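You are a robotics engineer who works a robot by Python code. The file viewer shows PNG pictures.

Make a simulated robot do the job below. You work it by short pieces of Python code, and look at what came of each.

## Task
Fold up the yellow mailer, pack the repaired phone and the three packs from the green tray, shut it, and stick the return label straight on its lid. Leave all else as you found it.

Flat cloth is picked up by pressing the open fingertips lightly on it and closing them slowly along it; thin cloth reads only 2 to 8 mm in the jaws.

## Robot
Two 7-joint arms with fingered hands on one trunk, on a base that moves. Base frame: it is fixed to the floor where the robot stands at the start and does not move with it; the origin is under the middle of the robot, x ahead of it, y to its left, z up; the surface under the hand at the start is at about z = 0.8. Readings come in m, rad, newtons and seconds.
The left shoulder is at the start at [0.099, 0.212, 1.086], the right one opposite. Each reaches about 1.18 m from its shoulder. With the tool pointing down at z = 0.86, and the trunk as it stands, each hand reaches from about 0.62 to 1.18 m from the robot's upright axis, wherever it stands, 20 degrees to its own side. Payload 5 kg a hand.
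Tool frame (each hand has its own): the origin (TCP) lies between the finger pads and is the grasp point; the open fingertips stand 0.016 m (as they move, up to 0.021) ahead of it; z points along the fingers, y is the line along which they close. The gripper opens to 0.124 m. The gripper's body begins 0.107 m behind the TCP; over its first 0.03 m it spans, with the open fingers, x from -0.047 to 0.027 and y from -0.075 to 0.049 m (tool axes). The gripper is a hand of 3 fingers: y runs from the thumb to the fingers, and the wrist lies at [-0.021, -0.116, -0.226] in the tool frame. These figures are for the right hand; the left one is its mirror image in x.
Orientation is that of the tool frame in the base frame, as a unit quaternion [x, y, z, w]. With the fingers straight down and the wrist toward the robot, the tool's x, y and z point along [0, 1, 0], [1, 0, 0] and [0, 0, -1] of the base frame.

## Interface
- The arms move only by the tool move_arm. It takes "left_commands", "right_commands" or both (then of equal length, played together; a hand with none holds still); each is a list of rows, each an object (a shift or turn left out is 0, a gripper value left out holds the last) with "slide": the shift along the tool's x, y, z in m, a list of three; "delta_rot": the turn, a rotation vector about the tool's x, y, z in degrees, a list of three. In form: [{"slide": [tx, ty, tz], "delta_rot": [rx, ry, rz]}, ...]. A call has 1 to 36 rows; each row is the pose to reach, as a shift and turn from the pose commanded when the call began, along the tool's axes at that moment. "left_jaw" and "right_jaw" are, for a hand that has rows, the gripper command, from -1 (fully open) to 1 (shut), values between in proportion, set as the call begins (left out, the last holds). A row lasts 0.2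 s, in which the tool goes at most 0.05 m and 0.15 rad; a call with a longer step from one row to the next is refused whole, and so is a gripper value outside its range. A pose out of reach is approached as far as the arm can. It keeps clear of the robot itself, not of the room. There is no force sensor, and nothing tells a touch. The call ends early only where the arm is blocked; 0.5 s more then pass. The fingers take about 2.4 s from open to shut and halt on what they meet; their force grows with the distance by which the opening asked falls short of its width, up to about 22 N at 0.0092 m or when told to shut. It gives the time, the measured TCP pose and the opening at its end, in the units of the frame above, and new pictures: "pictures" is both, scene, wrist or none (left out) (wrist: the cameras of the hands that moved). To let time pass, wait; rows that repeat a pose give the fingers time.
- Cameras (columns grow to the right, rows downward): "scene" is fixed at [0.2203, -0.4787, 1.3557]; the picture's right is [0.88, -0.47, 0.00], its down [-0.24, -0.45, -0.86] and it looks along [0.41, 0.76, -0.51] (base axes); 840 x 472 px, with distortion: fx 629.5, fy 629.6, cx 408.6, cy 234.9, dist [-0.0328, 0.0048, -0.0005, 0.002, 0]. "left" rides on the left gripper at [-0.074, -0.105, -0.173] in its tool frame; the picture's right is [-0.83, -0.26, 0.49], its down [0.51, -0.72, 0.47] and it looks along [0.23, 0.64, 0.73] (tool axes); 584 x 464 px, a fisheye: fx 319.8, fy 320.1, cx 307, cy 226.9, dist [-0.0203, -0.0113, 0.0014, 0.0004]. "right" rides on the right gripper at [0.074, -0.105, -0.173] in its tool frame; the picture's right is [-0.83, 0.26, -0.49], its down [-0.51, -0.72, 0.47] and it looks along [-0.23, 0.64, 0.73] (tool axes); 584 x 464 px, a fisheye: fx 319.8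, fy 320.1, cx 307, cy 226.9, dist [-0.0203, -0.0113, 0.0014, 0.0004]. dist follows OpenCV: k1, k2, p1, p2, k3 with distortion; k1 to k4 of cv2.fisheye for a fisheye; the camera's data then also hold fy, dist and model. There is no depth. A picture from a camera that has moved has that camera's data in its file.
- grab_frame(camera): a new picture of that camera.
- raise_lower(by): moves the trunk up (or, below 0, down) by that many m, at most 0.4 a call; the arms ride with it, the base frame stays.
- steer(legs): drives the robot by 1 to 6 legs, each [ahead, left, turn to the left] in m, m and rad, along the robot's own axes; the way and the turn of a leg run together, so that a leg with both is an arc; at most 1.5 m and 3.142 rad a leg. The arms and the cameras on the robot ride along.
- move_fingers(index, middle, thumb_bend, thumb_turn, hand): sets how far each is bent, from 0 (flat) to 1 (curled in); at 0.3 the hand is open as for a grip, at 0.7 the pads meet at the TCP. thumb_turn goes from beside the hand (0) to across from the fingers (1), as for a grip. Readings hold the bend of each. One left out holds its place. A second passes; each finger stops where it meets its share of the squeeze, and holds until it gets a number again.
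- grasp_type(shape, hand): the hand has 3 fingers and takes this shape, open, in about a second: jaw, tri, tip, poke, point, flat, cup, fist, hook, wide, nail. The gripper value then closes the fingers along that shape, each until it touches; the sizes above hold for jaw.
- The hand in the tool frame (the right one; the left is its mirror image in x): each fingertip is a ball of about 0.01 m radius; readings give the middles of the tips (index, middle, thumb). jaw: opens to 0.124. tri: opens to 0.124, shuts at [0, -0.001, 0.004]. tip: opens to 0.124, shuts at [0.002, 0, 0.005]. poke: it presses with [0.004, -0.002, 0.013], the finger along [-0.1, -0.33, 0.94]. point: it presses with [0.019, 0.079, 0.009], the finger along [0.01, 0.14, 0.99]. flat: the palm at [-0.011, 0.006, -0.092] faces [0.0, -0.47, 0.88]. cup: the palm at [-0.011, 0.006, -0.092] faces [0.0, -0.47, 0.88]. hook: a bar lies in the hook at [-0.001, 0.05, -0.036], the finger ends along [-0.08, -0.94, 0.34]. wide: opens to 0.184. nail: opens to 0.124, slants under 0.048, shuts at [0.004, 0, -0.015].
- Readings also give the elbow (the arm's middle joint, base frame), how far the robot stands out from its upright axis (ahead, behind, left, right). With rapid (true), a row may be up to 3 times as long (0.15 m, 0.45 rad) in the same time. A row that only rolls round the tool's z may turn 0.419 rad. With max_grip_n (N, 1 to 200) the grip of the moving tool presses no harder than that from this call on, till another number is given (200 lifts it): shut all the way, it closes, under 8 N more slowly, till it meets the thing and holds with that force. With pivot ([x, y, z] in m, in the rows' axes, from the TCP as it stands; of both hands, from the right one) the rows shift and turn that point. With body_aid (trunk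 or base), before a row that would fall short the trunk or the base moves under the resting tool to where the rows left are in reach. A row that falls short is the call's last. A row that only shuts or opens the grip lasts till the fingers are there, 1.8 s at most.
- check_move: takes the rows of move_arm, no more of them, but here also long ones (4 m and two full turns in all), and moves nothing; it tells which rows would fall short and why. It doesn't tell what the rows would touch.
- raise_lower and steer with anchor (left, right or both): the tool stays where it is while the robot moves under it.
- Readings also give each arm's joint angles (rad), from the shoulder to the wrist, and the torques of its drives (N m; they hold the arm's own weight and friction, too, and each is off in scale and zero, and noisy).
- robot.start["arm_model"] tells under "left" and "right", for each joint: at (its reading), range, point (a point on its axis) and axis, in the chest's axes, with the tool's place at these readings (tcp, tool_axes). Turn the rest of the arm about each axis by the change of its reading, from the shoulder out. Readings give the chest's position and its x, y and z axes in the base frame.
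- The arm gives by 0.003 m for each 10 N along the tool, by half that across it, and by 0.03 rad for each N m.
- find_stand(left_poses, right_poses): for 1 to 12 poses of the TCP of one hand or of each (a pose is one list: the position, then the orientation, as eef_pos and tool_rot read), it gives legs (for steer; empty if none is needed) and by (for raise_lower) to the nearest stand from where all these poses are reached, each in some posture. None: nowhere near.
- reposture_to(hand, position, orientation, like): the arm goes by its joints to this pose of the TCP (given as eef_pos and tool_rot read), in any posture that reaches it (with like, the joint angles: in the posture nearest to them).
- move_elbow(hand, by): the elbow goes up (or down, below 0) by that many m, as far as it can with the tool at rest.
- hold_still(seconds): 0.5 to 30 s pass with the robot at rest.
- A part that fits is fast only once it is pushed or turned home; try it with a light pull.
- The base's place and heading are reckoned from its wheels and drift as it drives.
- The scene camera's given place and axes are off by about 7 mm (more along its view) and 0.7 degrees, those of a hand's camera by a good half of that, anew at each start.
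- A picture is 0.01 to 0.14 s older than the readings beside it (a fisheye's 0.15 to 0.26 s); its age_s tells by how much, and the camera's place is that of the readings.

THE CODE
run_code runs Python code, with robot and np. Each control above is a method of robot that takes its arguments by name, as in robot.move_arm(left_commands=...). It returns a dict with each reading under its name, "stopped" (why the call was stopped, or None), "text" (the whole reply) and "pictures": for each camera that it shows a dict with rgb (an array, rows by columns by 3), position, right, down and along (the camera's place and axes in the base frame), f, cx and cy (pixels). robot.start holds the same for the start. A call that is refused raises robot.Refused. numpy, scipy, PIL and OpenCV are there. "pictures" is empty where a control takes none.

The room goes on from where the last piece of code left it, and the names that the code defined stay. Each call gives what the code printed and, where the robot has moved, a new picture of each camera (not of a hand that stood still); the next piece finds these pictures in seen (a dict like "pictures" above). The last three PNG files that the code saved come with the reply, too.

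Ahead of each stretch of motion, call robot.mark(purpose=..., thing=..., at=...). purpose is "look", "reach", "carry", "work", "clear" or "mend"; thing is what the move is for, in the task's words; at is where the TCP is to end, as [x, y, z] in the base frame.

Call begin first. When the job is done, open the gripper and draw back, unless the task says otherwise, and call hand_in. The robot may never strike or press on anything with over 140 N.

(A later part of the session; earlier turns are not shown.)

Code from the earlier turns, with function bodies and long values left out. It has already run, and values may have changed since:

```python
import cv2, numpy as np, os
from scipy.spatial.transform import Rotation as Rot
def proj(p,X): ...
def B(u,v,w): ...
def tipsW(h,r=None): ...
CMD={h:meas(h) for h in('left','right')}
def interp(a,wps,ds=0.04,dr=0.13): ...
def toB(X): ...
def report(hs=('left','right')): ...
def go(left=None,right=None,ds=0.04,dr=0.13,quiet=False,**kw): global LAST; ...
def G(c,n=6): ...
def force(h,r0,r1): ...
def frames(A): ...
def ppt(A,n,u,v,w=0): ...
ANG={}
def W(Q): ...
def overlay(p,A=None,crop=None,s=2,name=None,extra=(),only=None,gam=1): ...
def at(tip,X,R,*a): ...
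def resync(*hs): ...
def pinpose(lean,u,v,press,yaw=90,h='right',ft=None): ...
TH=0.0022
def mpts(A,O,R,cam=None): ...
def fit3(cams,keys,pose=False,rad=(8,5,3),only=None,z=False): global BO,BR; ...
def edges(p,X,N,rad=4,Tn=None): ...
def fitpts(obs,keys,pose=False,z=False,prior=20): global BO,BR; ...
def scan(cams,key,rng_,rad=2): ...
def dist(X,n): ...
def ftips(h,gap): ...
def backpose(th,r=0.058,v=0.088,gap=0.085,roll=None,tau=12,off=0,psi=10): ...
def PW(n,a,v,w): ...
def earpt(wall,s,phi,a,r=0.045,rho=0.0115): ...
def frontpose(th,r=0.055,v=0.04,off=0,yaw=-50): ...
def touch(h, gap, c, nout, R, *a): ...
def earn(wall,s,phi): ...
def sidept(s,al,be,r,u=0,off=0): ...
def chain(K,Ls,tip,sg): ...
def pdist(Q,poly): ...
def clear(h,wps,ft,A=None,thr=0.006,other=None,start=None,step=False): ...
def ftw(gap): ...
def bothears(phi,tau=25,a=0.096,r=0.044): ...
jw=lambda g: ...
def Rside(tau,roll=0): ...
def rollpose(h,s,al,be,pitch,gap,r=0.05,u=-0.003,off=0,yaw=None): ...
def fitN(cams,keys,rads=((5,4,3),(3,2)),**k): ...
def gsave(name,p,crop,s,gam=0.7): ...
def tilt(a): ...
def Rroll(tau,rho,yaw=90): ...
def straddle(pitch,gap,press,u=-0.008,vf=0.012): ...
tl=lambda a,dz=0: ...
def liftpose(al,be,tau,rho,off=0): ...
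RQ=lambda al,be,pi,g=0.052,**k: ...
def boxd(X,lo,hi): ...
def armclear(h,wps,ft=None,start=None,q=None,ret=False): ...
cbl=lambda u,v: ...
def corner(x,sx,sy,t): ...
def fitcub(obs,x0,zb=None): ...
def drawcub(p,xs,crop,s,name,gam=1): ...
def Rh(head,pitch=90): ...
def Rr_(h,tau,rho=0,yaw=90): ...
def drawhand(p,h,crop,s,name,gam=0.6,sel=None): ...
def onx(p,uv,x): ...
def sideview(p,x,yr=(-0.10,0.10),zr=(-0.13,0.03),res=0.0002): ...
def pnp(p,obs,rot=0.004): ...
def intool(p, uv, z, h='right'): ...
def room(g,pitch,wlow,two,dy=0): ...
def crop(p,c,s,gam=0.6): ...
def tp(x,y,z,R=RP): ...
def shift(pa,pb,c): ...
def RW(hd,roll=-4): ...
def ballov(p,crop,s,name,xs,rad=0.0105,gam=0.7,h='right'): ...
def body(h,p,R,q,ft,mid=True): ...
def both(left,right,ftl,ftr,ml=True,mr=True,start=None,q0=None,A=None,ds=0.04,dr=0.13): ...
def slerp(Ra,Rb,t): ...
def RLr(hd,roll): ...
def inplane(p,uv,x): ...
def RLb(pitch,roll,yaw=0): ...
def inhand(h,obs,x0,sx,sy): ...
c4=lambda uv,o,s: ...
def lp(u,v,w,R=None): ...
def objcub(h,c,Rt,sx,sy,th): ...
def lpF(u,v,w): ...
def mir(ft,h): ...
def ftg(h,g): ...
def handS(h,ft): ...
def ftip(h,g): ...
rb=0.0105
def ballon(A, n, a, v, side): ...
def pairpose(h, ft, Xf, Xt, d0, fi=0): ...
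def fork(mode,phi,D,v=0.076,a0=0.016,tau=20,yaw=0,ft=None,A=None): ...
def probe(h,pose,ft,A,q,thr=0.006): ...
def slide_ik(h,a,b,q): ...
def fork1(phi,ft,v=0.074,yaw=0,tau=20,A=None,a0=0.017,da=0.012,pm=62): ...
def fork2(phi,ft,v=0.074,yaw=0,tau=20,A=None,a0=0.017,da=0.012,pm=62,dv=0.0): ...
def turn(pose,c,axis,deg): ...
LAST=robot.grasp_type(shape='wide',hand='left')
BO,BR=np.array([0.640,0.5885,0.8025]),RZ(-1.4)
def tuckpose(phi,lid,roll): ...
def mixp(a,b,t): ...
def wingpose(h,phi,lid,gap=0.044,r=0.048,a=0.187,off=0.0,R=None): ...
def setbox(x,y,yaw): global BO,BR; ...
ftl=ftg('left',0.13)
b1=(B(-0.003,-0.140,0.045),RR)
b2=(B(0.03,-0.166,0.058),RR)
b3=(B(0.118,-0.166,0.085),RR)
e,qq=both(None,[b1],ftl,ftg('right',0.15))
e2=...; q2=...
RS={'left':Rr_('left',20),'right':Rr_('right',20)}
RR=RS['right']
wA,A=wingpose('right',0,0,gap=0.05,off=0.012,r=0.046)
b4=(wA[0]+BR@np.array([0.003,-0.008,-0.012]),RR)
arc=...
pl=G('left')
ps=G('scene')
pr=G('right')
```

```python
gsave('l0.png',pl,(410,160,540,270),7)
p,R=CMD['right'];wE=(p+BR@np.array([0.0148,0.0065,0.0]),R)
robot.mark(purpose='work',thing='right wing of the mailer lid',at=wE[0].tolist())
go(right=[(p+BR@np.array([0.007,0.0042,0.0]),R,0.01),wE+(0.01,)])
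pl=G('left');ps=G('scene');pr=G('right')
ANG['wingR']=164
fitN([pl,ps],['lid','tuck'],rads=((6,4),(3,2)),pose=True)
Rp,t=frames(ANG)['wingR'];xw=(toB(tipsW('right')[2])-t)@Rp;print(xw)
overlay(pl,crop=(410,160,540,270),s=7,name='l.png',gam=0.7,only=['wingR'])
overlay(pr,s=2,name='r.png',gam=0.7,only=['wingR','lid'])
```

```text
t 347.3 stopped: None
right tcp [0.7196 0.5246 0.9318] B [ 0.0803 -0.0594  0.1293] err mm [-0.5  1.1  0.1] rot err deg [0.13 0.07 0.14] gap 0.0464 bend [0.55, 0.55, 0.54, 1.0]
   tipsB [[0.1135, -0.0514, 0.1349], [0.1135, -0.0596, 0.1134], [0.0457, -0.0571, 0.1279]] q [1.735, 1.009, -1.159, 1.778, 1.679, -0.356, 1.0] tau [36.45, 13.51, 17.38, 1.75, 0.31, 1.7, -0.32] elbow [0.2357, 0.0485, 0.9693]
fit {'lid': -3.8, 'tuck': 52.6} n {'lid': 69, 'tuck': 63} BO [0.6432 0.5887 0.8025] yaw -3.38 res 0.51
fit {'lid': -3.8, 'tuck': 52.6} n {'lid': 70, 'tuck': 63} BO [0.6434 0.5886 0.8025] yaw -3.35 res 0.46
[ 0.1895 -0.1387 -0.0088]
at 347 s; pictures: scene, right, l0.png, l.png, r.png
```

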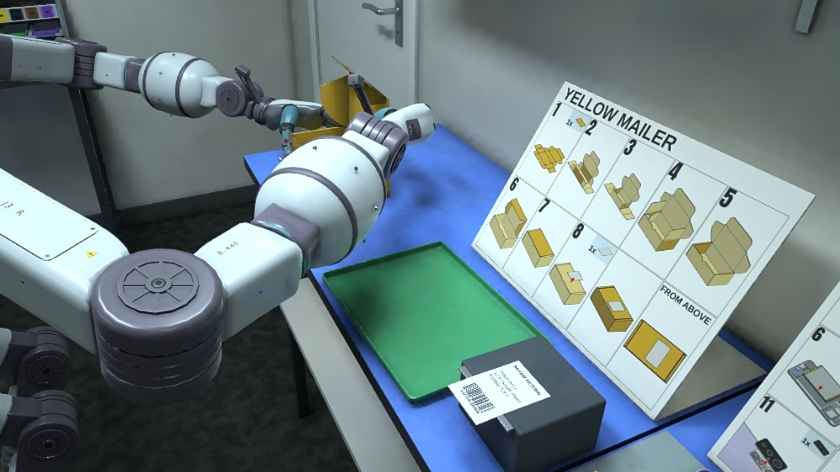

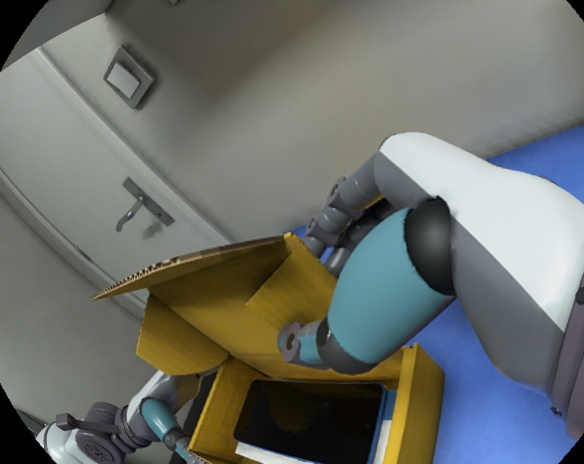

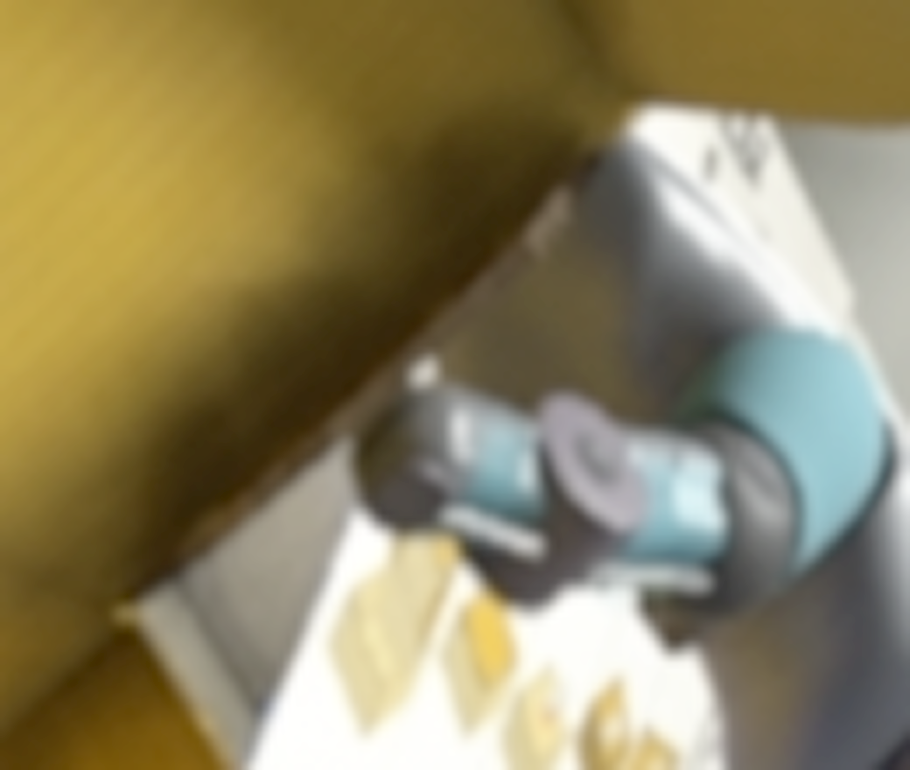

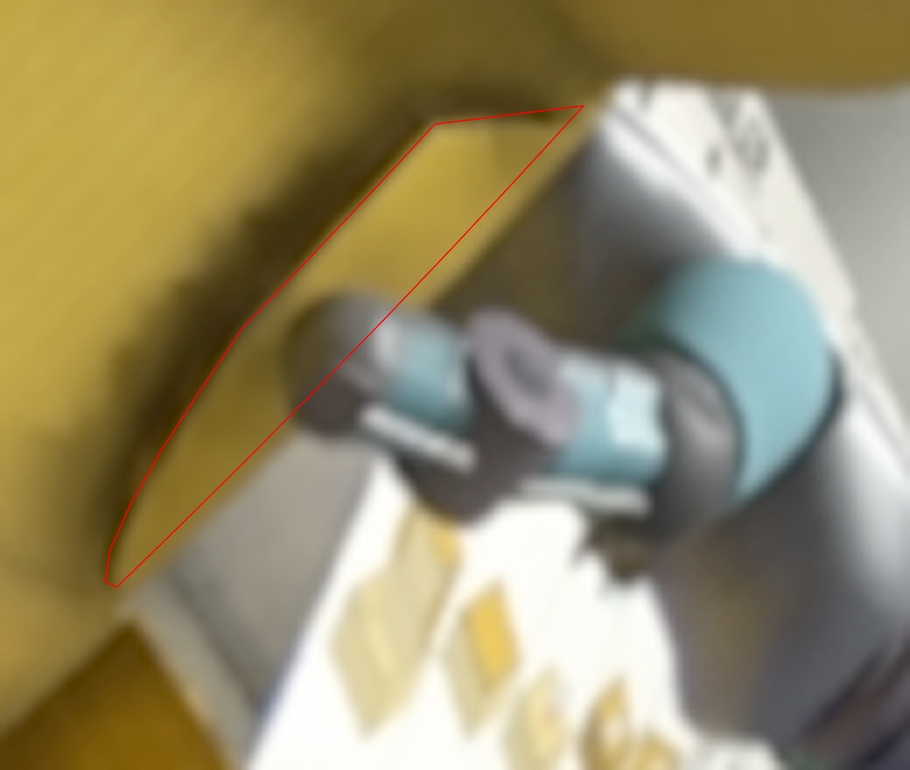

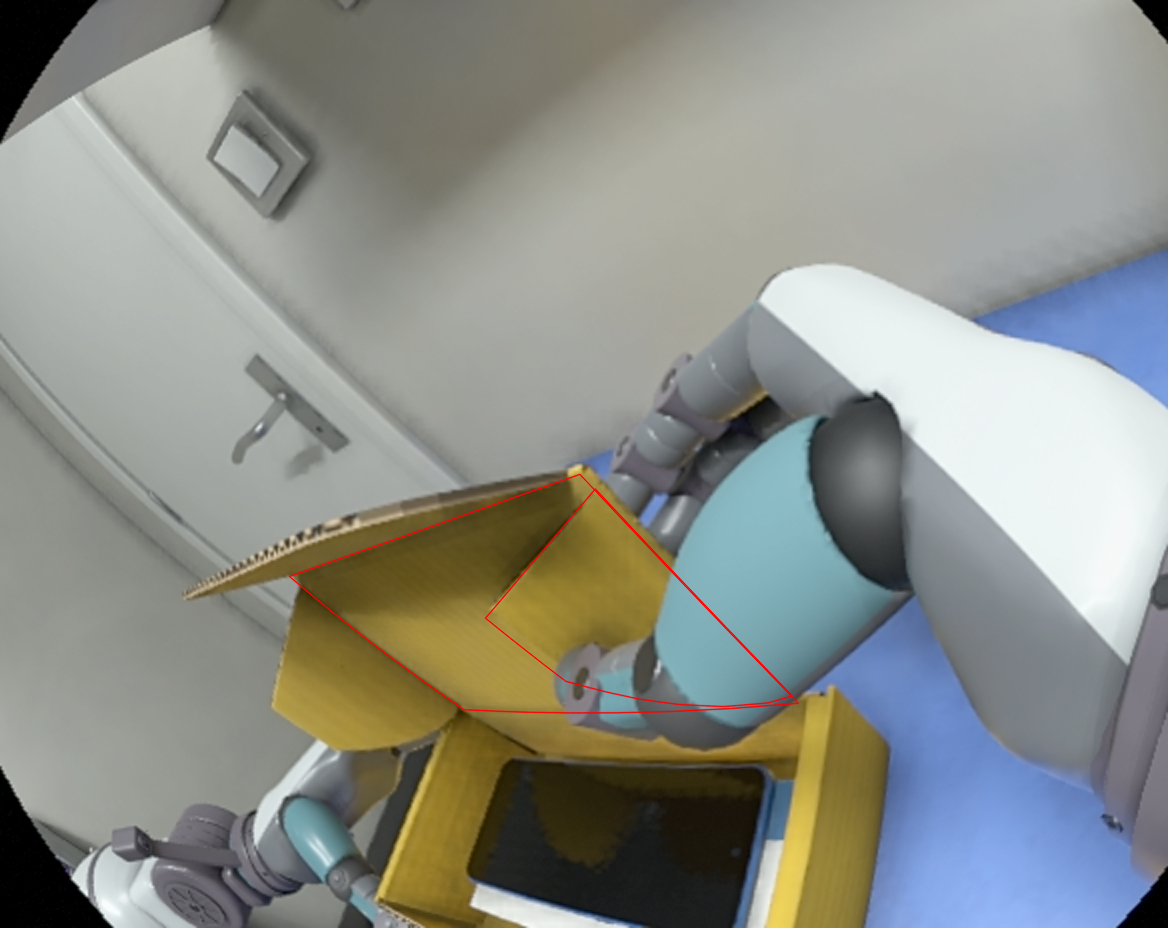

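```python
arc=[wingpose('right',phi,lid,gap=0.048,r=0.043,a=0.189,off=o)[0]+(0.018,) for phi,lid,o in[(150,-4,0),(135,-3,0.001),(118,-2,0.001),(102,-1.5,0.001),(90,-1.5,0.002),(90,-1.5,0.024)]]
robot.mark(purpose='clear',thing='right wing of the mailer lid',at=arc[-1][0].tolist())
go(right=arc)
pl=G('left');ps=G('scene');pr=G('right')
ANG['wingR']=83;ANG['lid']=0
fitN([pl,ps,pr],['lid','tuck'],rads=((6,4),(3,2)),pose=True)
def wingfrom(p,n,uv,a=0.221):
    s=1 if n=='wingL' else -1;best=[]
    for phi in np.arange(50,175,0.5):
        A=dict(ANG);A[n]=phi;best.append((np.linalg.norm(proj(p,W(ppt(A,n,a,s*0.1565,-0.001)))[0]-uv),phi))
    return min(best)
overlay(ps,crop=(150,0,600,330),s=2.4,name='s.png',gam=0.8)
overlay(pl,s=2,name='l.png',gam=0.7)
overlay(pr,s=2,name='r.png',gam=0.7,extra=list(tipsW('right')))
```

```text
t 349.1 stopped: None
right tcp [0.6888 0.4522 0.9299] B [ 0.0533 -0.1336  0.1274] err mm [ 0.4  1.8 -1.1] rot err deg [-0.05  0.08 -0.16] gap 0.0439 bend [0.55, 0.55, 0.56, 1.0]
   tipsB [[0.0865, -0.1257, 0.133], [0.0864, -0.134, 0.1115], [0.0194, -0.1293, 0.1261]] q [1.614, 1.136, -1.033, 1.813, 1.93, -0.396, 0.74] tau [31.89, 16.46, 17.27, 2.24, 0.58, 1.2, -0.36] elbow [0.1777, 0.017, 0.9737]
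fit {'lid': -1.7, 'tuck': 50.5} n {'lid': 95, 'tuck': 127} BO [0.6437 0.5882 0.8025] yaw -3.25 res 0.68
fit {'lid': -1.9, 'tuck': 50.3} n {'lid': 93, 'tuck': 100} BO [0.6437 0.5883 0.8025] yaw -3.25 res 0.56
at 349 s; pictures: scene, right, s.png, l.png, r.png
```

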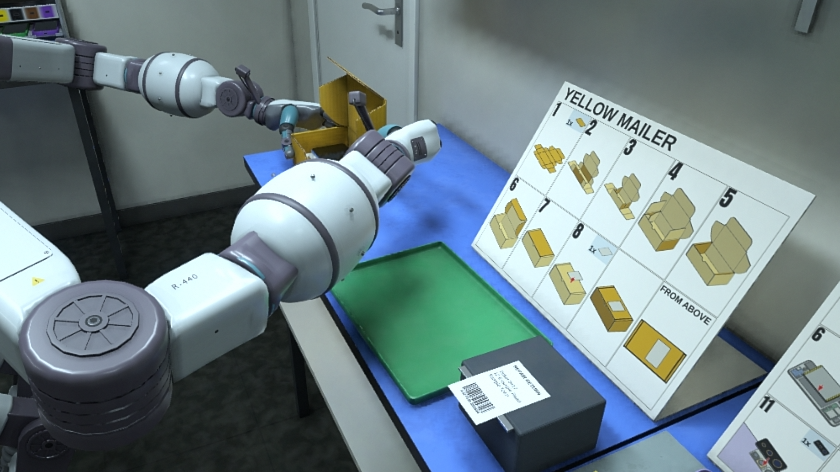

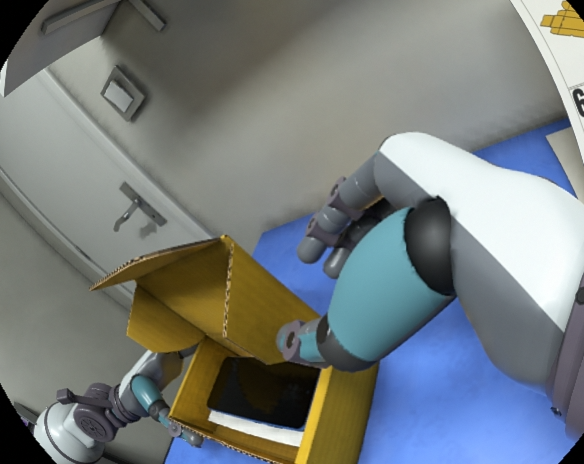

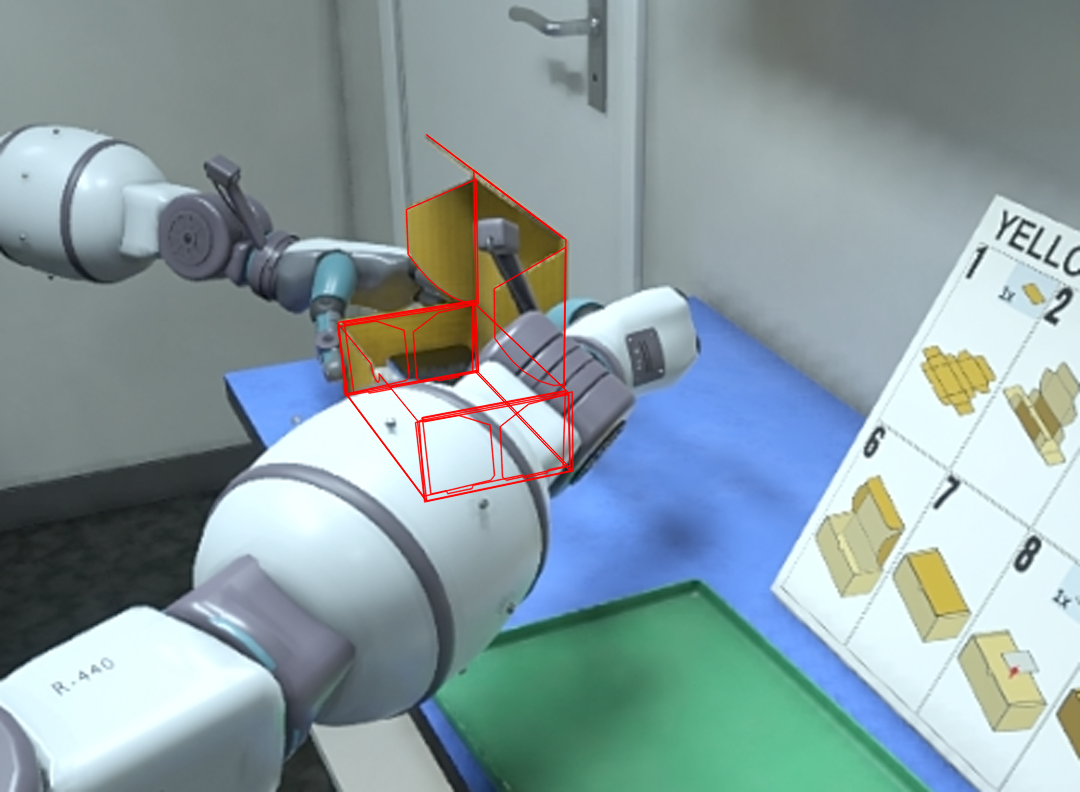

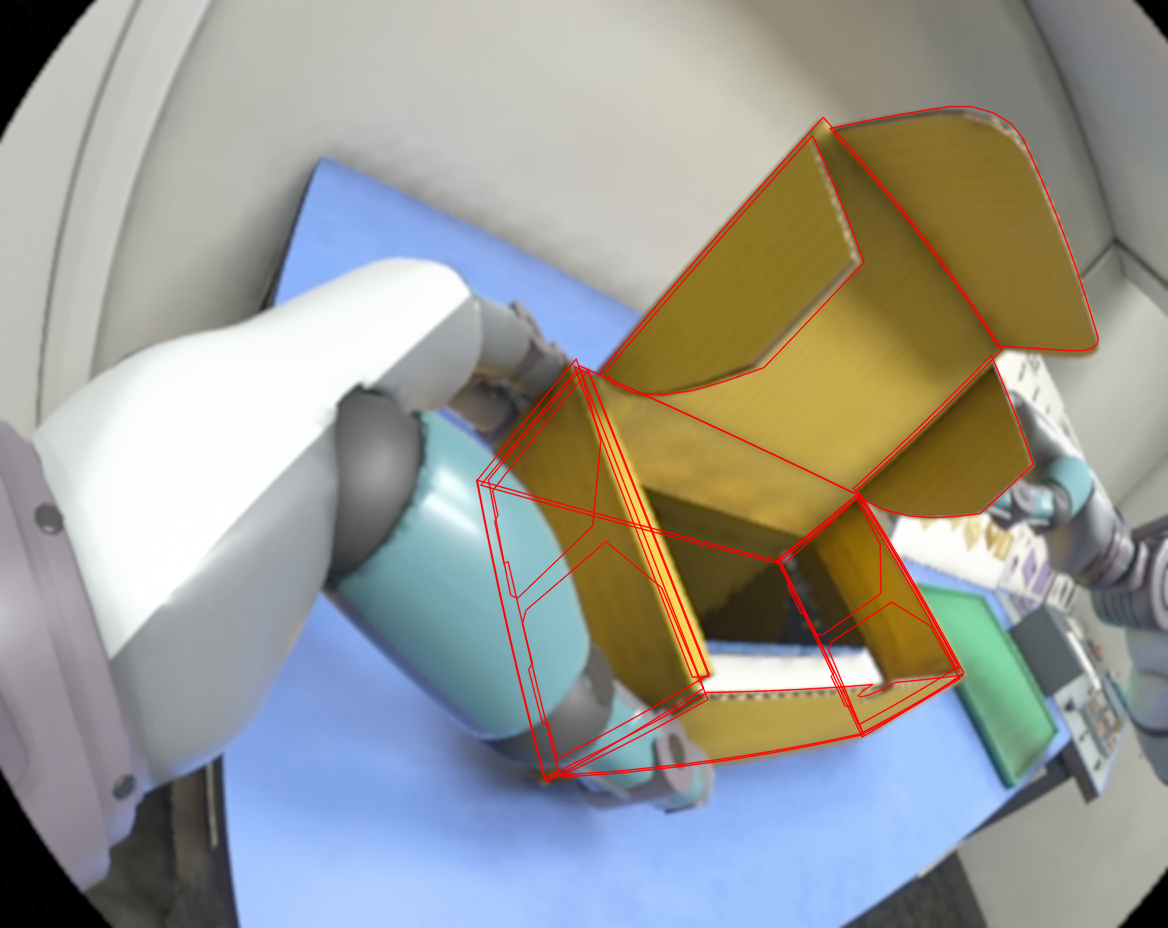

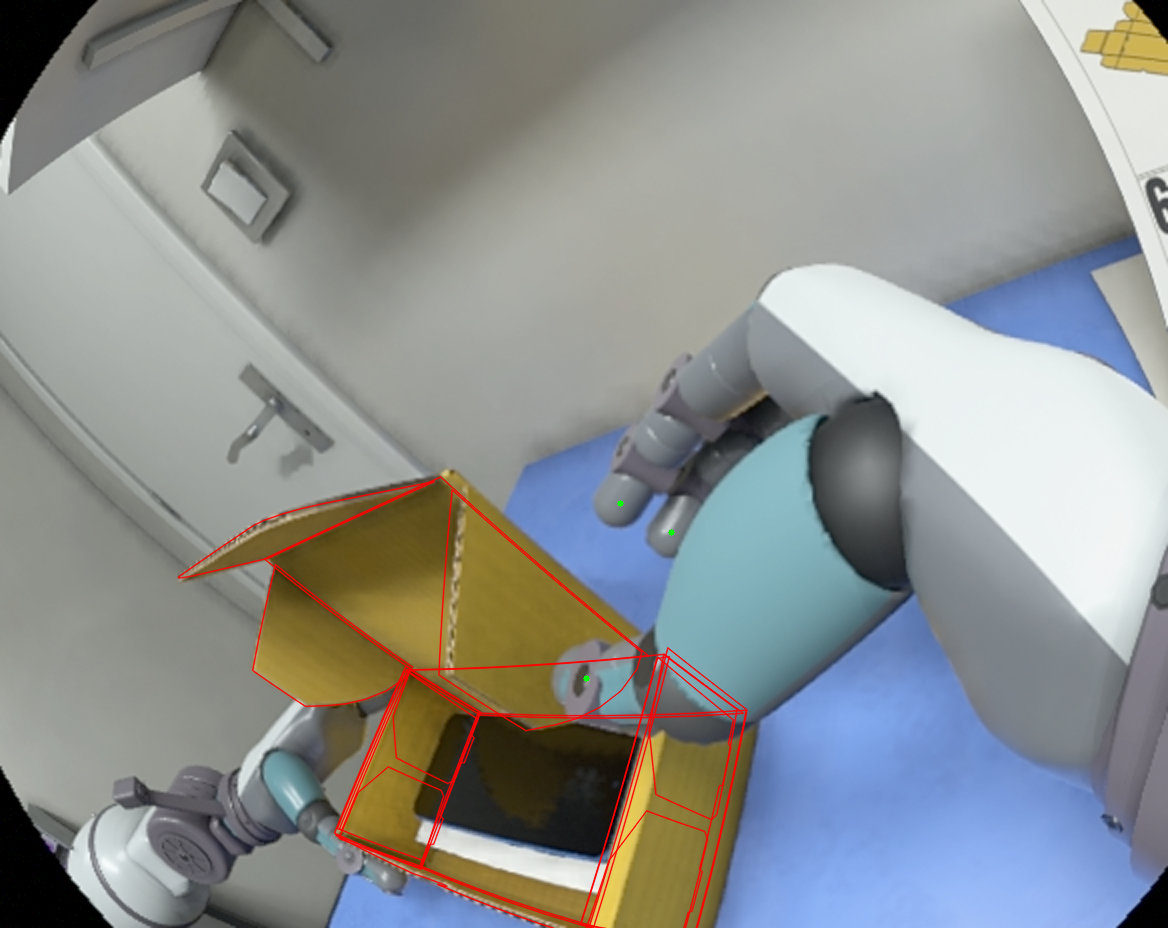

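```python
from scipy.optimize import brentq
ANG.update(lid=-1.2,tuck=51,wingL=82,wingR=83,back=90.5,front=87.5)
def RVv(deg): return Rot.from_rotvec(np.radians(deg)*BR[:,1]).as_matrix()
def closepose(th,phi,d,vt,tau,gap,psimax=None,sq=0.0,ft=None,psi=None,rho=0):
    # psi>0: fingers lower than the thumb (pitch=90+psi)
    A=dict(ANG);A.update(lid=th,tuck=phi,wingL=min(90,82+max(0,th-15)*0.5),wingR=min(90,83+max(0,th-15)*0.5))
    ft=ftg('right',gap) if ft is None else ft
    Xt=ppt(A,'tuck',0.25+d,vt,-TH-rb);Rl,tl=frames(A)['lid']
    def pose(ps_):
        R=RVv(ps_)@Rr_('right',tau);return (W(Xt)-R@ft[2],R)
    def fl(ps_):
        p,R=pose(ps_);Q=(toB(p+ft[:2]@R.T)-tl)@Rl;return Q
    def f(ps_): return (-fl(ps_)[:,2]-TH-rb).min()+sq
    if psi is None:
        g=np.arange(80,-70,-2.);v=[f(x) for x in g];k=next((i for i in range(len(g)-1) if v[i]<0<=v[i+1]),None)
        psi=brentq(f,g[k+1],g[k]) if k is not None else np.nan
        if psimax is not None and not psi<psimax: psi=psimax
    Q=fl(psi)
    return pose(psi),A,psi,(0.25-Q[:,0]).round(3),(-Q[:,2]-TH-rb).round(4)
q0=np.array(LAST['right_joint angles'])
for tau in (90,65,45,25):
    print('tau',tau);q=q0;prev=CMD['right']
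    for th,phi in[(-1,51),(3,70),(8,85),(16,90),(25,93),(35,97),(45,102),(55,107),(68,108)]:
        w,A,psi,af,cl=closepose(th,phi,0.038,0.0 if tau>40 else -0.04,tau,0.038,psimax=10 if tau>80 else 20 if tau>60 else 30)
        for pz in interp(prev,[w],0.04,0.13): q=body('right',pz[0],pz[1],q,ftg('right',0.038),True)[0]
        prev=w
        q,m,o=probe('right',w,ftg('right',0.038),A,q,0.005)
        print('  ',th,phi,'psi %.0f'%psi,af,cl,m,q.round(2).tolist(),[x for x in o if not(x[1] in('thumbtip',) and x[2]=='tuck')])
```

```text
tau 90
   -1 51 psi 10 [-0.022 -0.022] [0.0227 0.0227] m 0.45 e 0.000 [2.39, 0.56, -1.45, 1.58, 1.31, -1.56, 1.06] []
   3 70 psi 10 [-0.01 -0.01] [0.0123 0.0123] m 0.45 e 0.000 [2.38, 0.59, -1.46, 1.65, 1.31, -1.56, 1.11] []
   8 85 psi 10 [0.004 0.004] [0.0058 0.0058] m 0.45 e 0.000 [2.36, 0.61, -1.46, 1.71, 1.3, -1.56, 1.15] []
   16 90 psi 10 [0.015 0.015] [0.0014 0.0014] m 0.45 e 0.000 [2.35, 0.63, -1.47, 1.77, 1.29, -1.56, 1.19] [(1, 'indextip', 'lid'), (1, 'middletip', 'lid')]
   25 93 psi 3 [0.019 0.019] [0. 0.] m 0.48 e 0.000 [2.35, 0.67, -1.49, 1.91, 1.16, -1.53, 1.29] [(0, 'indextip', 'lid'), (0, 'middletip', 'lid')]
   35 97 psi -8 [0.02 0.02] [-0. -0.] m 0.43 e 0.000 [2.33, 0.71, -1.54, 2.08, 0.93, -1.51, 1.43] [(0, 'indextip', 'lid'), (0, 'middletip', 'lid')]
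   45 102 psi -19 [0.023 0.023] [-0. -0.] m 0.30 e 0.000 [2.3, 0.73, -1.6, 2.21, 0.66, -1.53, 1.56] [(0, 'indextip', 'lid'), (0, 'middletip', 'lid')]
   55 107 psi -30 [0.026 0.026] [-0. -0.] m 0.22 e 0.000 [2.25, 0.74, -1.68, 2.3, 0.38, -1.58, 1.67] [(0, 'indextip', 'lid'), (0, 'middletip', 'lid')]
   68 108 psi -43 [0.027 0.027] [0. 0.] m 0.16 e 0.000 [2.18, 0.72, -1.81, 2.35, 0.01, -1.67, 1.76] [(0, 'indextip', 'lid'), (0, 'middletip', 'lid'), (1, 'thumbtip', 'front')]
tau 65
   -1 51 psi 20 [-0.016 -0.007] [0.0213 0.0178] m 0.65 e 0.000 [2.27, 0.68, -1.35, 1.56, 1.56, -1.36, 1.16] []
   3 70 psi 20 [-0.003  0.006] [0.0105 0.0063] m 0.66 e 0.000 [2.26, 0.71, -1.35, 1.63, 1.55, -1.35, 1.2] []
   8 85 psi 17 [0.008 0.017] [ 0.0045 -0.    ] m 0.70 e 0.000 [2.25, 0.75, -1.36, 1.72, 1.5, -1.31, 1.24] [(0, 'middletip', 'lid'), (5, 'indextip', 'lid')]
   16 90 psi 7 [0.009 0.018] [ 0.0042 -0.    ] m 0.63 e 0.000 [2.23, 0.82, -1.38, 1.89, 1.31, -1.21, 1.34] [(0, 'middletip', 'lid'), (4, 'indextip', 'lid')]
   25 93 psi -3 [0.01 0.02] [0.004 0.   ] m 0.47 e 0.000 [2.21, 0.88, -1.4, 2.04, 1.09, -1.14, 1.45] [(0, 'middletip', 'lid'), (4, 'indextip', 'lid')]
   35 97 psi -14 [0.012 0.021] [0.0038 0.    ] m 0.33 e 0.000 [2.15, 0.93, -1.42, 2.18, 0.79, -1.1, 1.58] [(0, 'middletip', 'lid'), (4, 'indextip', 'lid')]
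   45 102 psi -25 [0.014 0.024] [ 0.0036 -0.    ] m 0.23 e 0.000 [2.06, 0.96, -1.44, 2.29, 0.45, -1.09, 1.69] [(0, 'middletip', 'lid'), (4, 'indextip', 'lid')]
   55 107 psi -35 [0.017 0.027] [ 0.0036 -0.    ] m 0.17 e 0.000 [1.95, 0.97, -1.47, 2.34, 0.11, -1.09, 1.78] [(0, 'middletip', 'lid'), (4, 'indextip', 'lid')]
   68 108 psi -48 [0.018 0.028] [0.0036 0.    ] m 0.16 e 0.000 [1.79, 0.98, -1.5, 2.36, -0.33, -1.09, 1.87] [(0, 'middletip', 'lid'), (1, 'thumbtip', 'front'), (4, 'indextip', 'lid')]
tau 45
   -1 51 psi 30 [-0.009  0.006] [0.0188 0.0103] m 0.80 e 0.000 [2.16, 0.76, -1.28, 1.56, 1.75, -1.21, 1.29] []
   3 70 psi 27 [0.001 0.016] [ 0.0088 -0.    ] m 0.82 e 0.000 [2.15, 0.81, -1.29, 1.65, 1.7, -1.15, 1.32] [(0, 'middletip', 'lid')]
   8 85 psi 14 [0.002 0.018] [0.0067 0.    ] m 0.69 e 0.000 [2.12, 0.89, -1.3, 1.83, 1.5, -0.99, 1.37] [(0, 'middletip', 'lid')]
   16 90 psi 4 [0.004 0.02 ] [ 0.0061 -0.    ] m 0.55 e 0.000 [2.09, 0.95, -1.31, 1.96, 1.29, -0.87, 1.45] [(0, 'middletip', 'lid')]
   25 93 psi -6 [0.005 0.021] [ 0.0058 -0.    ] m 0.43 e 0.000 [2.03, 1.0, -1.31, 2.08, 1.02, -0.78, 1.56] [(0, 'middletip', 'lid')]
   35 97 psi -17 [0.006 0.023] [0.0055 0.    ] m 0.33 e 0.000 [1.92, 1.04, -1.29, 2.18, 0.67, -0.71, 1.69] [(0, 'middletip', 'lid')]
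   45 102 psi -28 [0.009 0.025] [ 0.0052 -0.    ] m 0.27 e 0.000 [1.76, 1.06, -1.23, 2.25, 0.3, -0.66, 1.81] [(0, 'middletip', 'lid')]
   55 107 psi -38 [0.012 0.029] [0.0051 0.    ] m 0.24 e 0.000 [1.58, 1.05, -1.15, 2.27, -0.07, -0.62, 1.91] [(0, 'middletip', 'lid')]
   68 108 psi -51 [0.013 0.029] [0.0052 0.    ] m 0.26 e 0.000 [1.31, 1.01, -1.01, 2.25, -0.56, -0.54, 2.05] [(0, 'middletip', 'lid'), (0, 'thumbtip', 'front')]
tau 25
   -1 51 psi 30 [-0.011  0.008] [0.0198 0.0089] m 0.83 e 0.000 [2.02, 0.93, -1.21, 1.68, 1.82, -0.92, 1.38] []
   3 70 psi 25 [-0.003  0.017] [0.0106 0.    ] m 0.74 e 0.000 [1.99, 0.98, -1.21, 1.77, 1.76, -0.83, 1.38] [(0, 'middletip', 'lid')]
   8 85 psi 12 [-0.001  0.02 ] [0.0079 0.    ] m 0.63 e 0.000 [1.94, 1.04, -1.22, 1.89, 1.59, -0.64, 1.36] [(0, 'middletip', 'lid')]
   16 90 psi 2 [0.    0.021] [0.0072 0.    ] m 0.54 e 0.000 [1.89, 1.09, -1.22, 1.98, 1.41, -0.49, 1.39] [(0, 'middletip', 'lid')]
   25 93 psi -8 [0.001 0.022] [ 0.0068 -0.    ] m 0.46 e 0.000 [1.81, 1.13, -1.21, 2.05, 1.13, -0.35, 1.49] [(0, 'middletip', 'lid')]
   35 97 psi -19 [0.003 0.024] [0.0064 0.    ] m 0.41 e 0.000 [1.6, 1.13, -1.06, 2.11, 0.75, -0.25, 1.64] [(0, 'middletip', 'lid')]
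   45 102 psi -30 [0.005 0.027] [0.0061 0.    ] m 0.39 e 0.000 [1.32, 1.08, -0.83, 2.12, 0.43, -0.17, 1.68] [(0, 'middletip', 'lid')]
   55 107 psi -40 [0.009 0.03 ] [0.006 0.   ] m 0.40 e 0.000 [1.1, 1.0, -0.65, 2.11, 0.24, -0.07, 1.61] [(0, 'middletip', 'lid')]
   68 108 psi -53 [0.009 0.031] [0.006 0.   ] m 0.45 e 0.000 [0.92, 0.87, -0.5, 2.06, 0.08, 0.12, 1.47] [(-5, 'thumbtip', 'front'), (0, 'middletip', 'lid'), (5, 'thumb2', 'front'), (6, 'arm', 'table'), (17, 'arm', 'tray')]
at 349 s; pictures: none, as the robot has not moved
```

```python
def tipclear(A):
    # tuck tip (outer face) against the front wall's inner face, and its height over the wall's top
    X=ppt(A,'tuck',0.312,0.05,-TH);Rf,tf=frames(A)['front'];Q=(X-tf)@Rf
    return round(Q[2]*1000,1),round((-Q[0]-0.13)*1000,1)
for phi in (98,101,104,107,110):
    print(phi,[(th,tipclear({**ANG,'lid':th,'tuck':phi})) for th in (52,56,60,64,68)])
TAU=50;GAP=0.040;D=0.039
q=q0;prev=CMD['right']
for th,phi in[(0,51),(4,70),(8,88),(12,105),(30,105),(50,105),(66,105)]:
    w,A,psi,af,cl=closepose(th,phi,D,0.0,TAU,GAP,psimax=16)
    for pz in interp(prev,[w],0.04,0.13): q=body('right',pz[0],pz[1],q,ftg('right',GAP),True)[0]
    prev=w
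    q,m,o=probe('right',w,ftg('right',GAP),A,q,0.006)
    print('  ',th,phi,'psi %.0f'%psi,toB(w[0]).round(3),af,cl,m,q.round(2).tolist(),[x for x in o if not(x[1] in('thumbtip',) and x[2]=='tuck')])
w0=closepose(-1,51,D,0.0,TAU,GAP,psi=15)[0];cA=(w0[0]+BR@np.array([0.007,0,0.009]),w0[1])
c1=(B(0.056,-0.138,0.185),mixp(CMD['right'],cA,0.3)[1]);c2=(B(0.062,-0.105,0.232),mixp(CMD['right'],cA,0.7)[1]);c3=(cA[0]+BR@np.array([0.003,-0.035,0.012]),cA[1])
print(toB(cA[0]))
e,qq=both(None,[c1,c2,c3,cA],np.array(LAST['left_fingertips']),ftg('right',0.044),ds=0.015)
```

```text
98 [(52, (np.float64(-1.5), np.float64(19.7))), (56, (np.float64(-3.0), np.float64(10.9))), (60, (np.float64(-3.8), np.float64(2.0))), (64, (np.float64(-4.0), np.float64(-7.0))), (68, (np.float64(-3.6), np.float64(-15.9)))]
101 [(52, (np.float64(1.2), np.float64(18.0))), (56, (np.float64(-0.1), np.float64(9.4))), (60, (np.float64(-0.8), np.float64(0.7))), (64, (np.float64(-1.0), np.float64(-8.0))), (68, (np.float64(-0.5), np.float64(-16.8)))]
104 [(52, (np.float64(4.1), np.float64(16.5))), (56, (np.float64(2.8), np.float64(8.1))), (60, (np.float64(2.2), np.float64(-0.4))), (64, (np.float64(2.2), np.float64(-9.0))), (68, (np.float64(2.7), np.float64(-17.5)))]
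107 [(52, (np.float64(7.0), np.float64(15.1))), (56, (np.float64(5.9), np.float64(6.9))), (60, (np.float64(5.3), np.float64(-1.4))), (64, (np.float64(5.3), np.float64(-9.7))), (68, (np.float64(5.9), np.float64(-18.0)))]
110 [(52, (np.float64(10.0), np.float64(13.8))), (56, (np.float64(8.9), np.float64(5.8))), (60, (np.float64(8.4), np.float64(-2.2))), (64, (np.float64(8.5), np.float64(-10.3))), (68, (np.float64(9.1), np.float64(-18.4)))]
   0 51 psi 16 [ 0.066 -0.003  0.215] [-0.021 -0.006] [0.0238 0.0193] m 0.78 e 0.000 [2.19, 0.8, -1.3, 1.68, 1.56, -1.11, 1.27] []
   4 70 psi 16 [ 0.047 -0.003  0.203] [-0.008  0.007] [0.0131 0.0076] m 0.77 e 0.000 [2.17, 0.83, -1.31, 1.74, 1.54, -1.1, 1.31] []
   8 88 psi 15 [ 0.033 -0.003  0.188] [0.006 0.021] [ 0.0063 -0.    ] m 0.71 e 0.000 [2.15, 0.86, -1.32, 1.8, 1.5, -1.07, 1.34] [(0, 'middletip', 'lid')]
   12 105 psi 7 [ 0.025 -0.003  0.176] [0.015 0.029] [0.0053 0.    ] m 0.61 e 0.000 [2.13, 0.9, -1.33, 1.9, 1.34, -0.97, 1.39] [(0, 'middletip', 'lid'), (5, 'indextip', 'lid')]
   30 105 psi -11 [-0.007 -0.003  0.16 ] [0.015 0.029] [ 0.0053 -0.    ] m 0.38 e 0.000 [2.03, 1.0, -1.34, 2.13, 0.87, -0.83, 1.59] [(0, 'middletip', 'lid'), (5, 'indextip', 'lid')]
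   50 105 psi -31 [-0.034 -0.003  0.131] [0.015 0.029] [ 0.0053 -0.    ] m 0.23 e 0.000 [1.79, 1.05, -1.28, 2.28, 0.2, -0.76, 1.82] [(0, 'middletip', 'lid'), (5, 'indextip', 'lid')]
   66 105 psi -47 [-0.048 -0.003  0.102] [0.015 0.029] [ 0.0053 -0.    ] m 0.22 e 0.000 [1.52, 1.04, -1.2, 2.3, -0.38, -0.71, 1.98] [(0, 'middletip', 'lid'), (4, 'thumbtip', 'front'), (5, 'indextip', 'lid')]
[ 0.076  -0.0026  0.2253]
{'left': 1, 'right': 16} {'l-table': (10, 'middletip', 0), 'l-base': (10, 'middletip', 0), 'l-front': (-3, 'thumbtip', 0), 'l-back': (-3, 'middletip', 0), 'l-lid': (11, 'index2', 0), 'l-earFL': (-3, 'thumbtip', 0), 'l-earBL': (-1, 'middletip', 0), 'l-wingL': (13, 'index2', 0), 'l-outL': (-2, 'thumb2', 0), 'l-stripL': (9, 'index2', 0), 'l-inL': (3, 'thumbtip', 0), 'r-lid': (25, 'middletip', 6), 'r-tuck': (8, 'thumbtip', 8), 'r-wingR': (19, 'thumbtip', 0)} margins {'left': np.float64(0.63), 'right': np.float64(0.7)} {'left': [1.65, 0.94, -1.28, 1.88, 1.47, -0.23, 1.09], 'right': [2.16, 0.78, -1.25, 1.65, 1.53, -1.14, 1.25]}
at 349 s; pictures: none, as the robot has not moved
```

```python
robot.mark(purpose='reach',thing='mailer lid and tuck flap',at=cA[0].tolist())
go(right=[c1,c2,c3,cA+(0.02,)],right_jaw=jw(GAP))
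pl=G('left');ps=G('scene');pr=G('right')
fitN([pl,ps],['lid','tuck'],rads=((5,4),(3,2)),pose=True)
Rp,t=frames(ANG)['tuck'];print((toB(tipsW('right')[2])-t)@Rp,LAST['right_fingertips'])
overlay(ps,crop=(150,0,600,330),s=2.4,name='s.png',gam=0.8)
overlay(pl,s=2,name='l.png',gam=0.7,extra=list(tipsW('right')))
overlay(pr,s=2,name='r.png',gam=0.7,extra=list(tipsW('right')))
```

```text
t 351.2 stopped: None
right tcp [0.719  0.5839 1.0268] B [ 0.0754 -0.0001  0.2243] err mm [-0.4  2.5 -1. ] rot err deg [ 0.17 -0.09  0.25] gap 0.0393 bend [0.57, 0.57, 0.57, 1.0]
   tipsB [[0.1032, 0.0097, 0.218], [0.1011, -0.0085, 0.2032], [0.0453, 0.0025, 0.2285]] q [2.162, 0.782, -1.251, 1.658, 1.532, -1.134, 1.255] tau [41.37, 4.31, 17.25, -0.99, 0.1, 1.2, -0.28] elbow [0.339, 0.1244, 1.0827]
fit {'lid': -0.5, 'tuck': 52.3} n {'lid': 82, 'tuck': 69} BO [0.6439 0.5884 0.8025] yaw -3.16 res 0.82
fit {'lid': -0.5, 'tuck': 52.4} n {'lid': 78, 'tuck': 66} BO [0.6439 0.5884 0.8025] yaw -3.14 res 0.70
[ 0.2877  0.0022 -0.0239] [[0.0081, 0.0285, 0.0054], [-0.0154, 0.0302, 0.005], [-0.0003, -0.0302, 0.0046]]
at 351 s; pictures: scene, right, s.png, l.png, r.png
```

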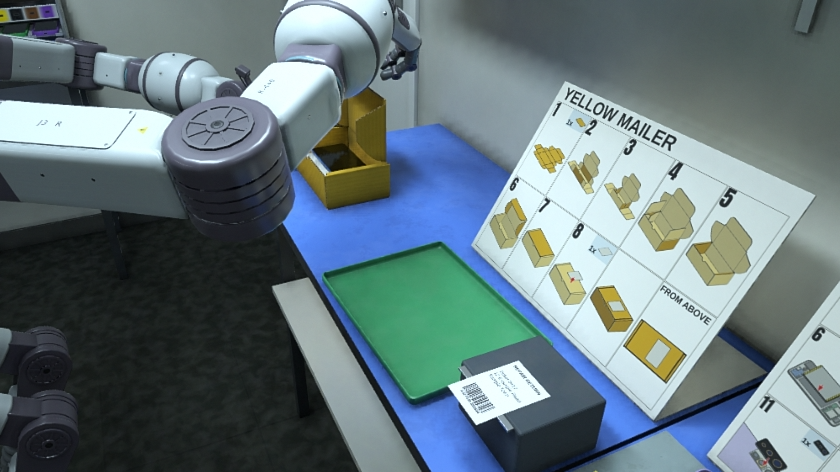

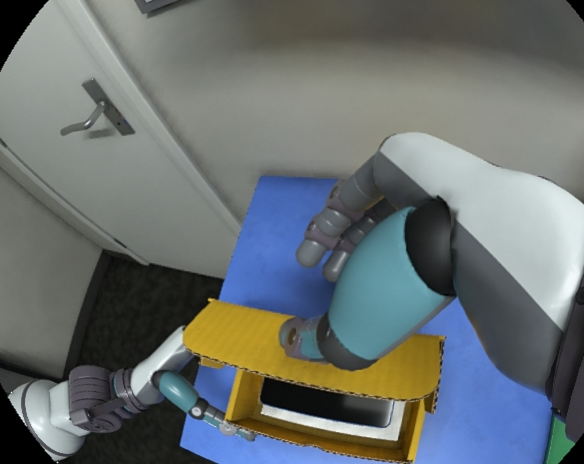

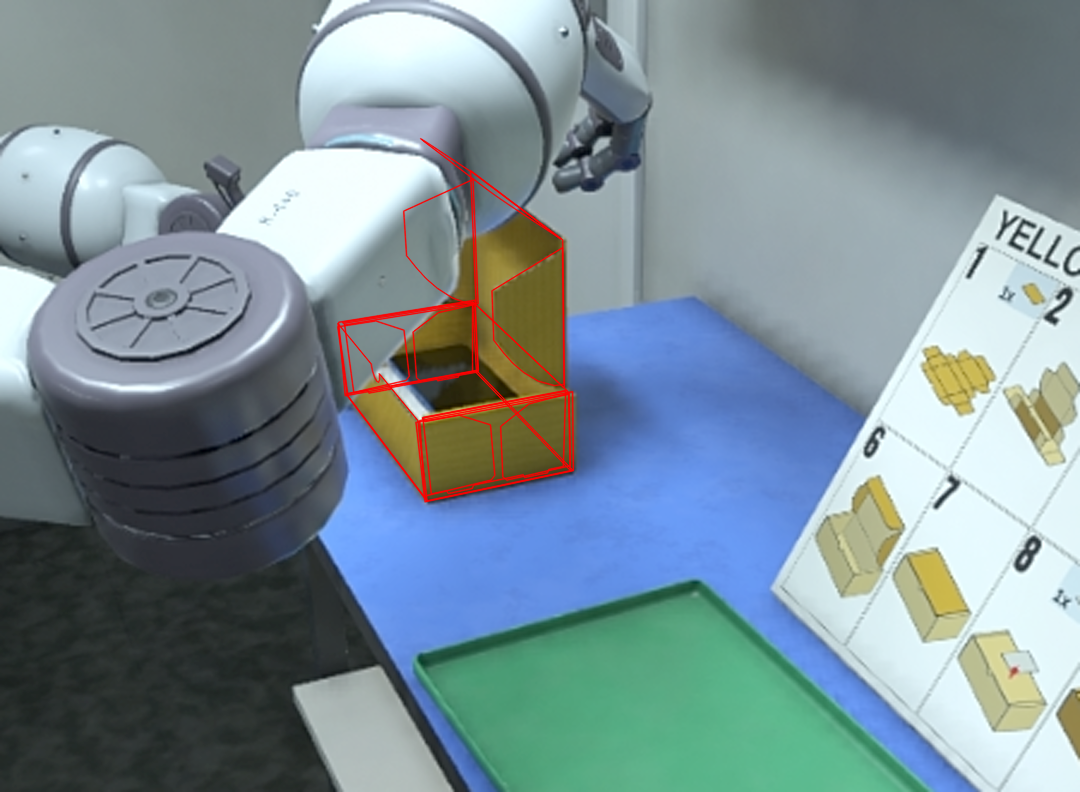

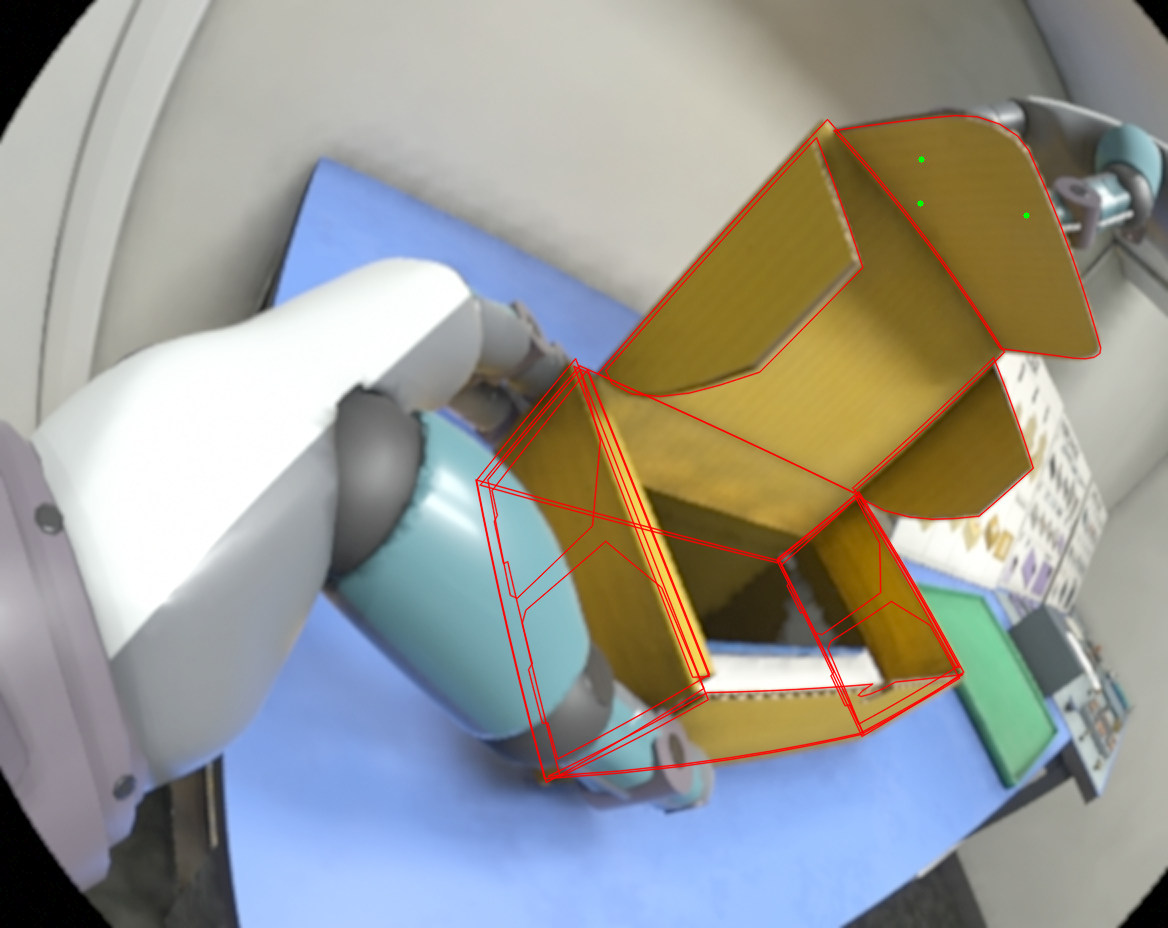

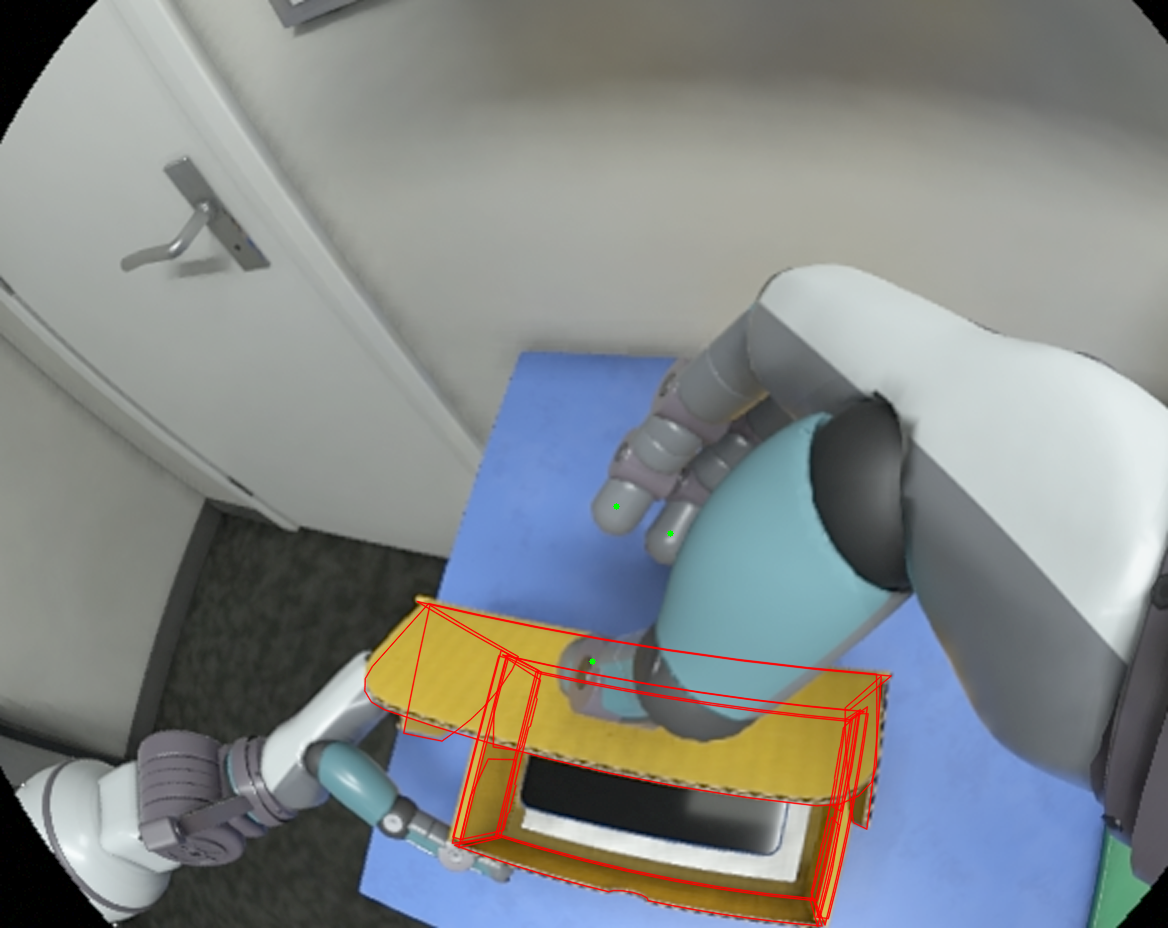

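```python
path=[]
for th,phi in[(0,52),(2,61),(4,70),(6,79),(8,88),(10,97),(13,107)]:
    w,A,psi,af,cl=closepose(th,phi,D,0.0,TAU,GAP,psimax=15);path.append(w+(0.012,));print(th,phi,round(psi),af,cl)
r0=LAST
robot.mark(purpose='work',thing='mailer lid and tuck flap',at=path[-1][0].tolist())
go(right=path)
print(force('right',r0,LAST))
pl=G('left');ps=G('scene');pr=G('right')
ANG.update(lid=12,tuck=103)
fitN([pl],['lid','tuck'],rads=((10,8,6,4),(3,2)),pose=False)
Rp,t=frames(ANG)['tuck'];print((toB(tipsW('right')[2])-t)@Rp,LAST['right_fingertips'])
Rp,t=frames(ANG)['lid'];print((toB(tipsW('right')[:2])-t)@Rp)
overlay(ps,crop=(150,0,600,330),s=2.4,name='s.png',gam=0.8)
overlay(pl,s=2,name='l.png',gam=0.7,extra=list(tipsW('right')))
overlay(pr,s=2,name='r.png',gam=0.7,extra=list(tipsW('right')))
```

```text
0 52 15 [-0.022 -0.007] [0.0234 0.0192]
2 61 15 [-0.016 -0.001] [0.0181 0.0133]
4 70 15 [-0.009  0.006] [0.0134 0.0081]
6 79 15 [-0.001  0.013] [0.0094 0.0036]
8 88 15 [0.006 0.021] [0.0063 0.    ]
10 97 10 [0.01  0.025] [0.0056 0.    ]
13 107 6 [0.016 0.031] [0.0053 0.    ]
t 353.4 stopped: None
right tcp [0.6662 0.585  0.9794] B [ 0.0224 -0.0022  0.1769] err mm [-1.1  0.4  2.8] rot err deg [ 0.01  0.27 -0.2 ] gap 0.0413 bend [0.57, 0.57, 0.56, 1.0]
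   tipsB [[0.0509, 0.0074, 0.1747], [0.0509, -0.0109, 0.1599], [-0.0093, 0.0018, 0.1778]] q [2.093, 0.902, -1.285, 1.918, 1.312, -0.988, 1.398] tau [34.27, 5.59, 14.59, -1.82, -0.45, 0.33, -0.5] elbow [0.2997, 0.0852, 1.0603]
[ 3.1  0.2 -7.5]
fit {'lid': 20.0, 'tuck': 98.1} n {'lid': 60, 'tuck': 50} BO [0.6439 0.5884 0.8025] yaw -3.14 res 0.90
fit {'lid': 19.9, 'tuck': 98.3} n {'lid': 60, 'tuck': 27} BO [0.6439 0.5884 0.8025] yaw -3.14 res 0.67
[ 0.276   0.0018 -0.0129] [[0.0081, 0.0285, 0.0054], [-0.0154, 0.0302, 0.005], [0.0013, -0.0317, 0.0046]]
[[ 0.2341  0.0074 -0.0291]
 [ 0.2202 -0.0109 -0.0239]]
at 353 s; pictures: scene, right, s.png, l.png, r.png
```

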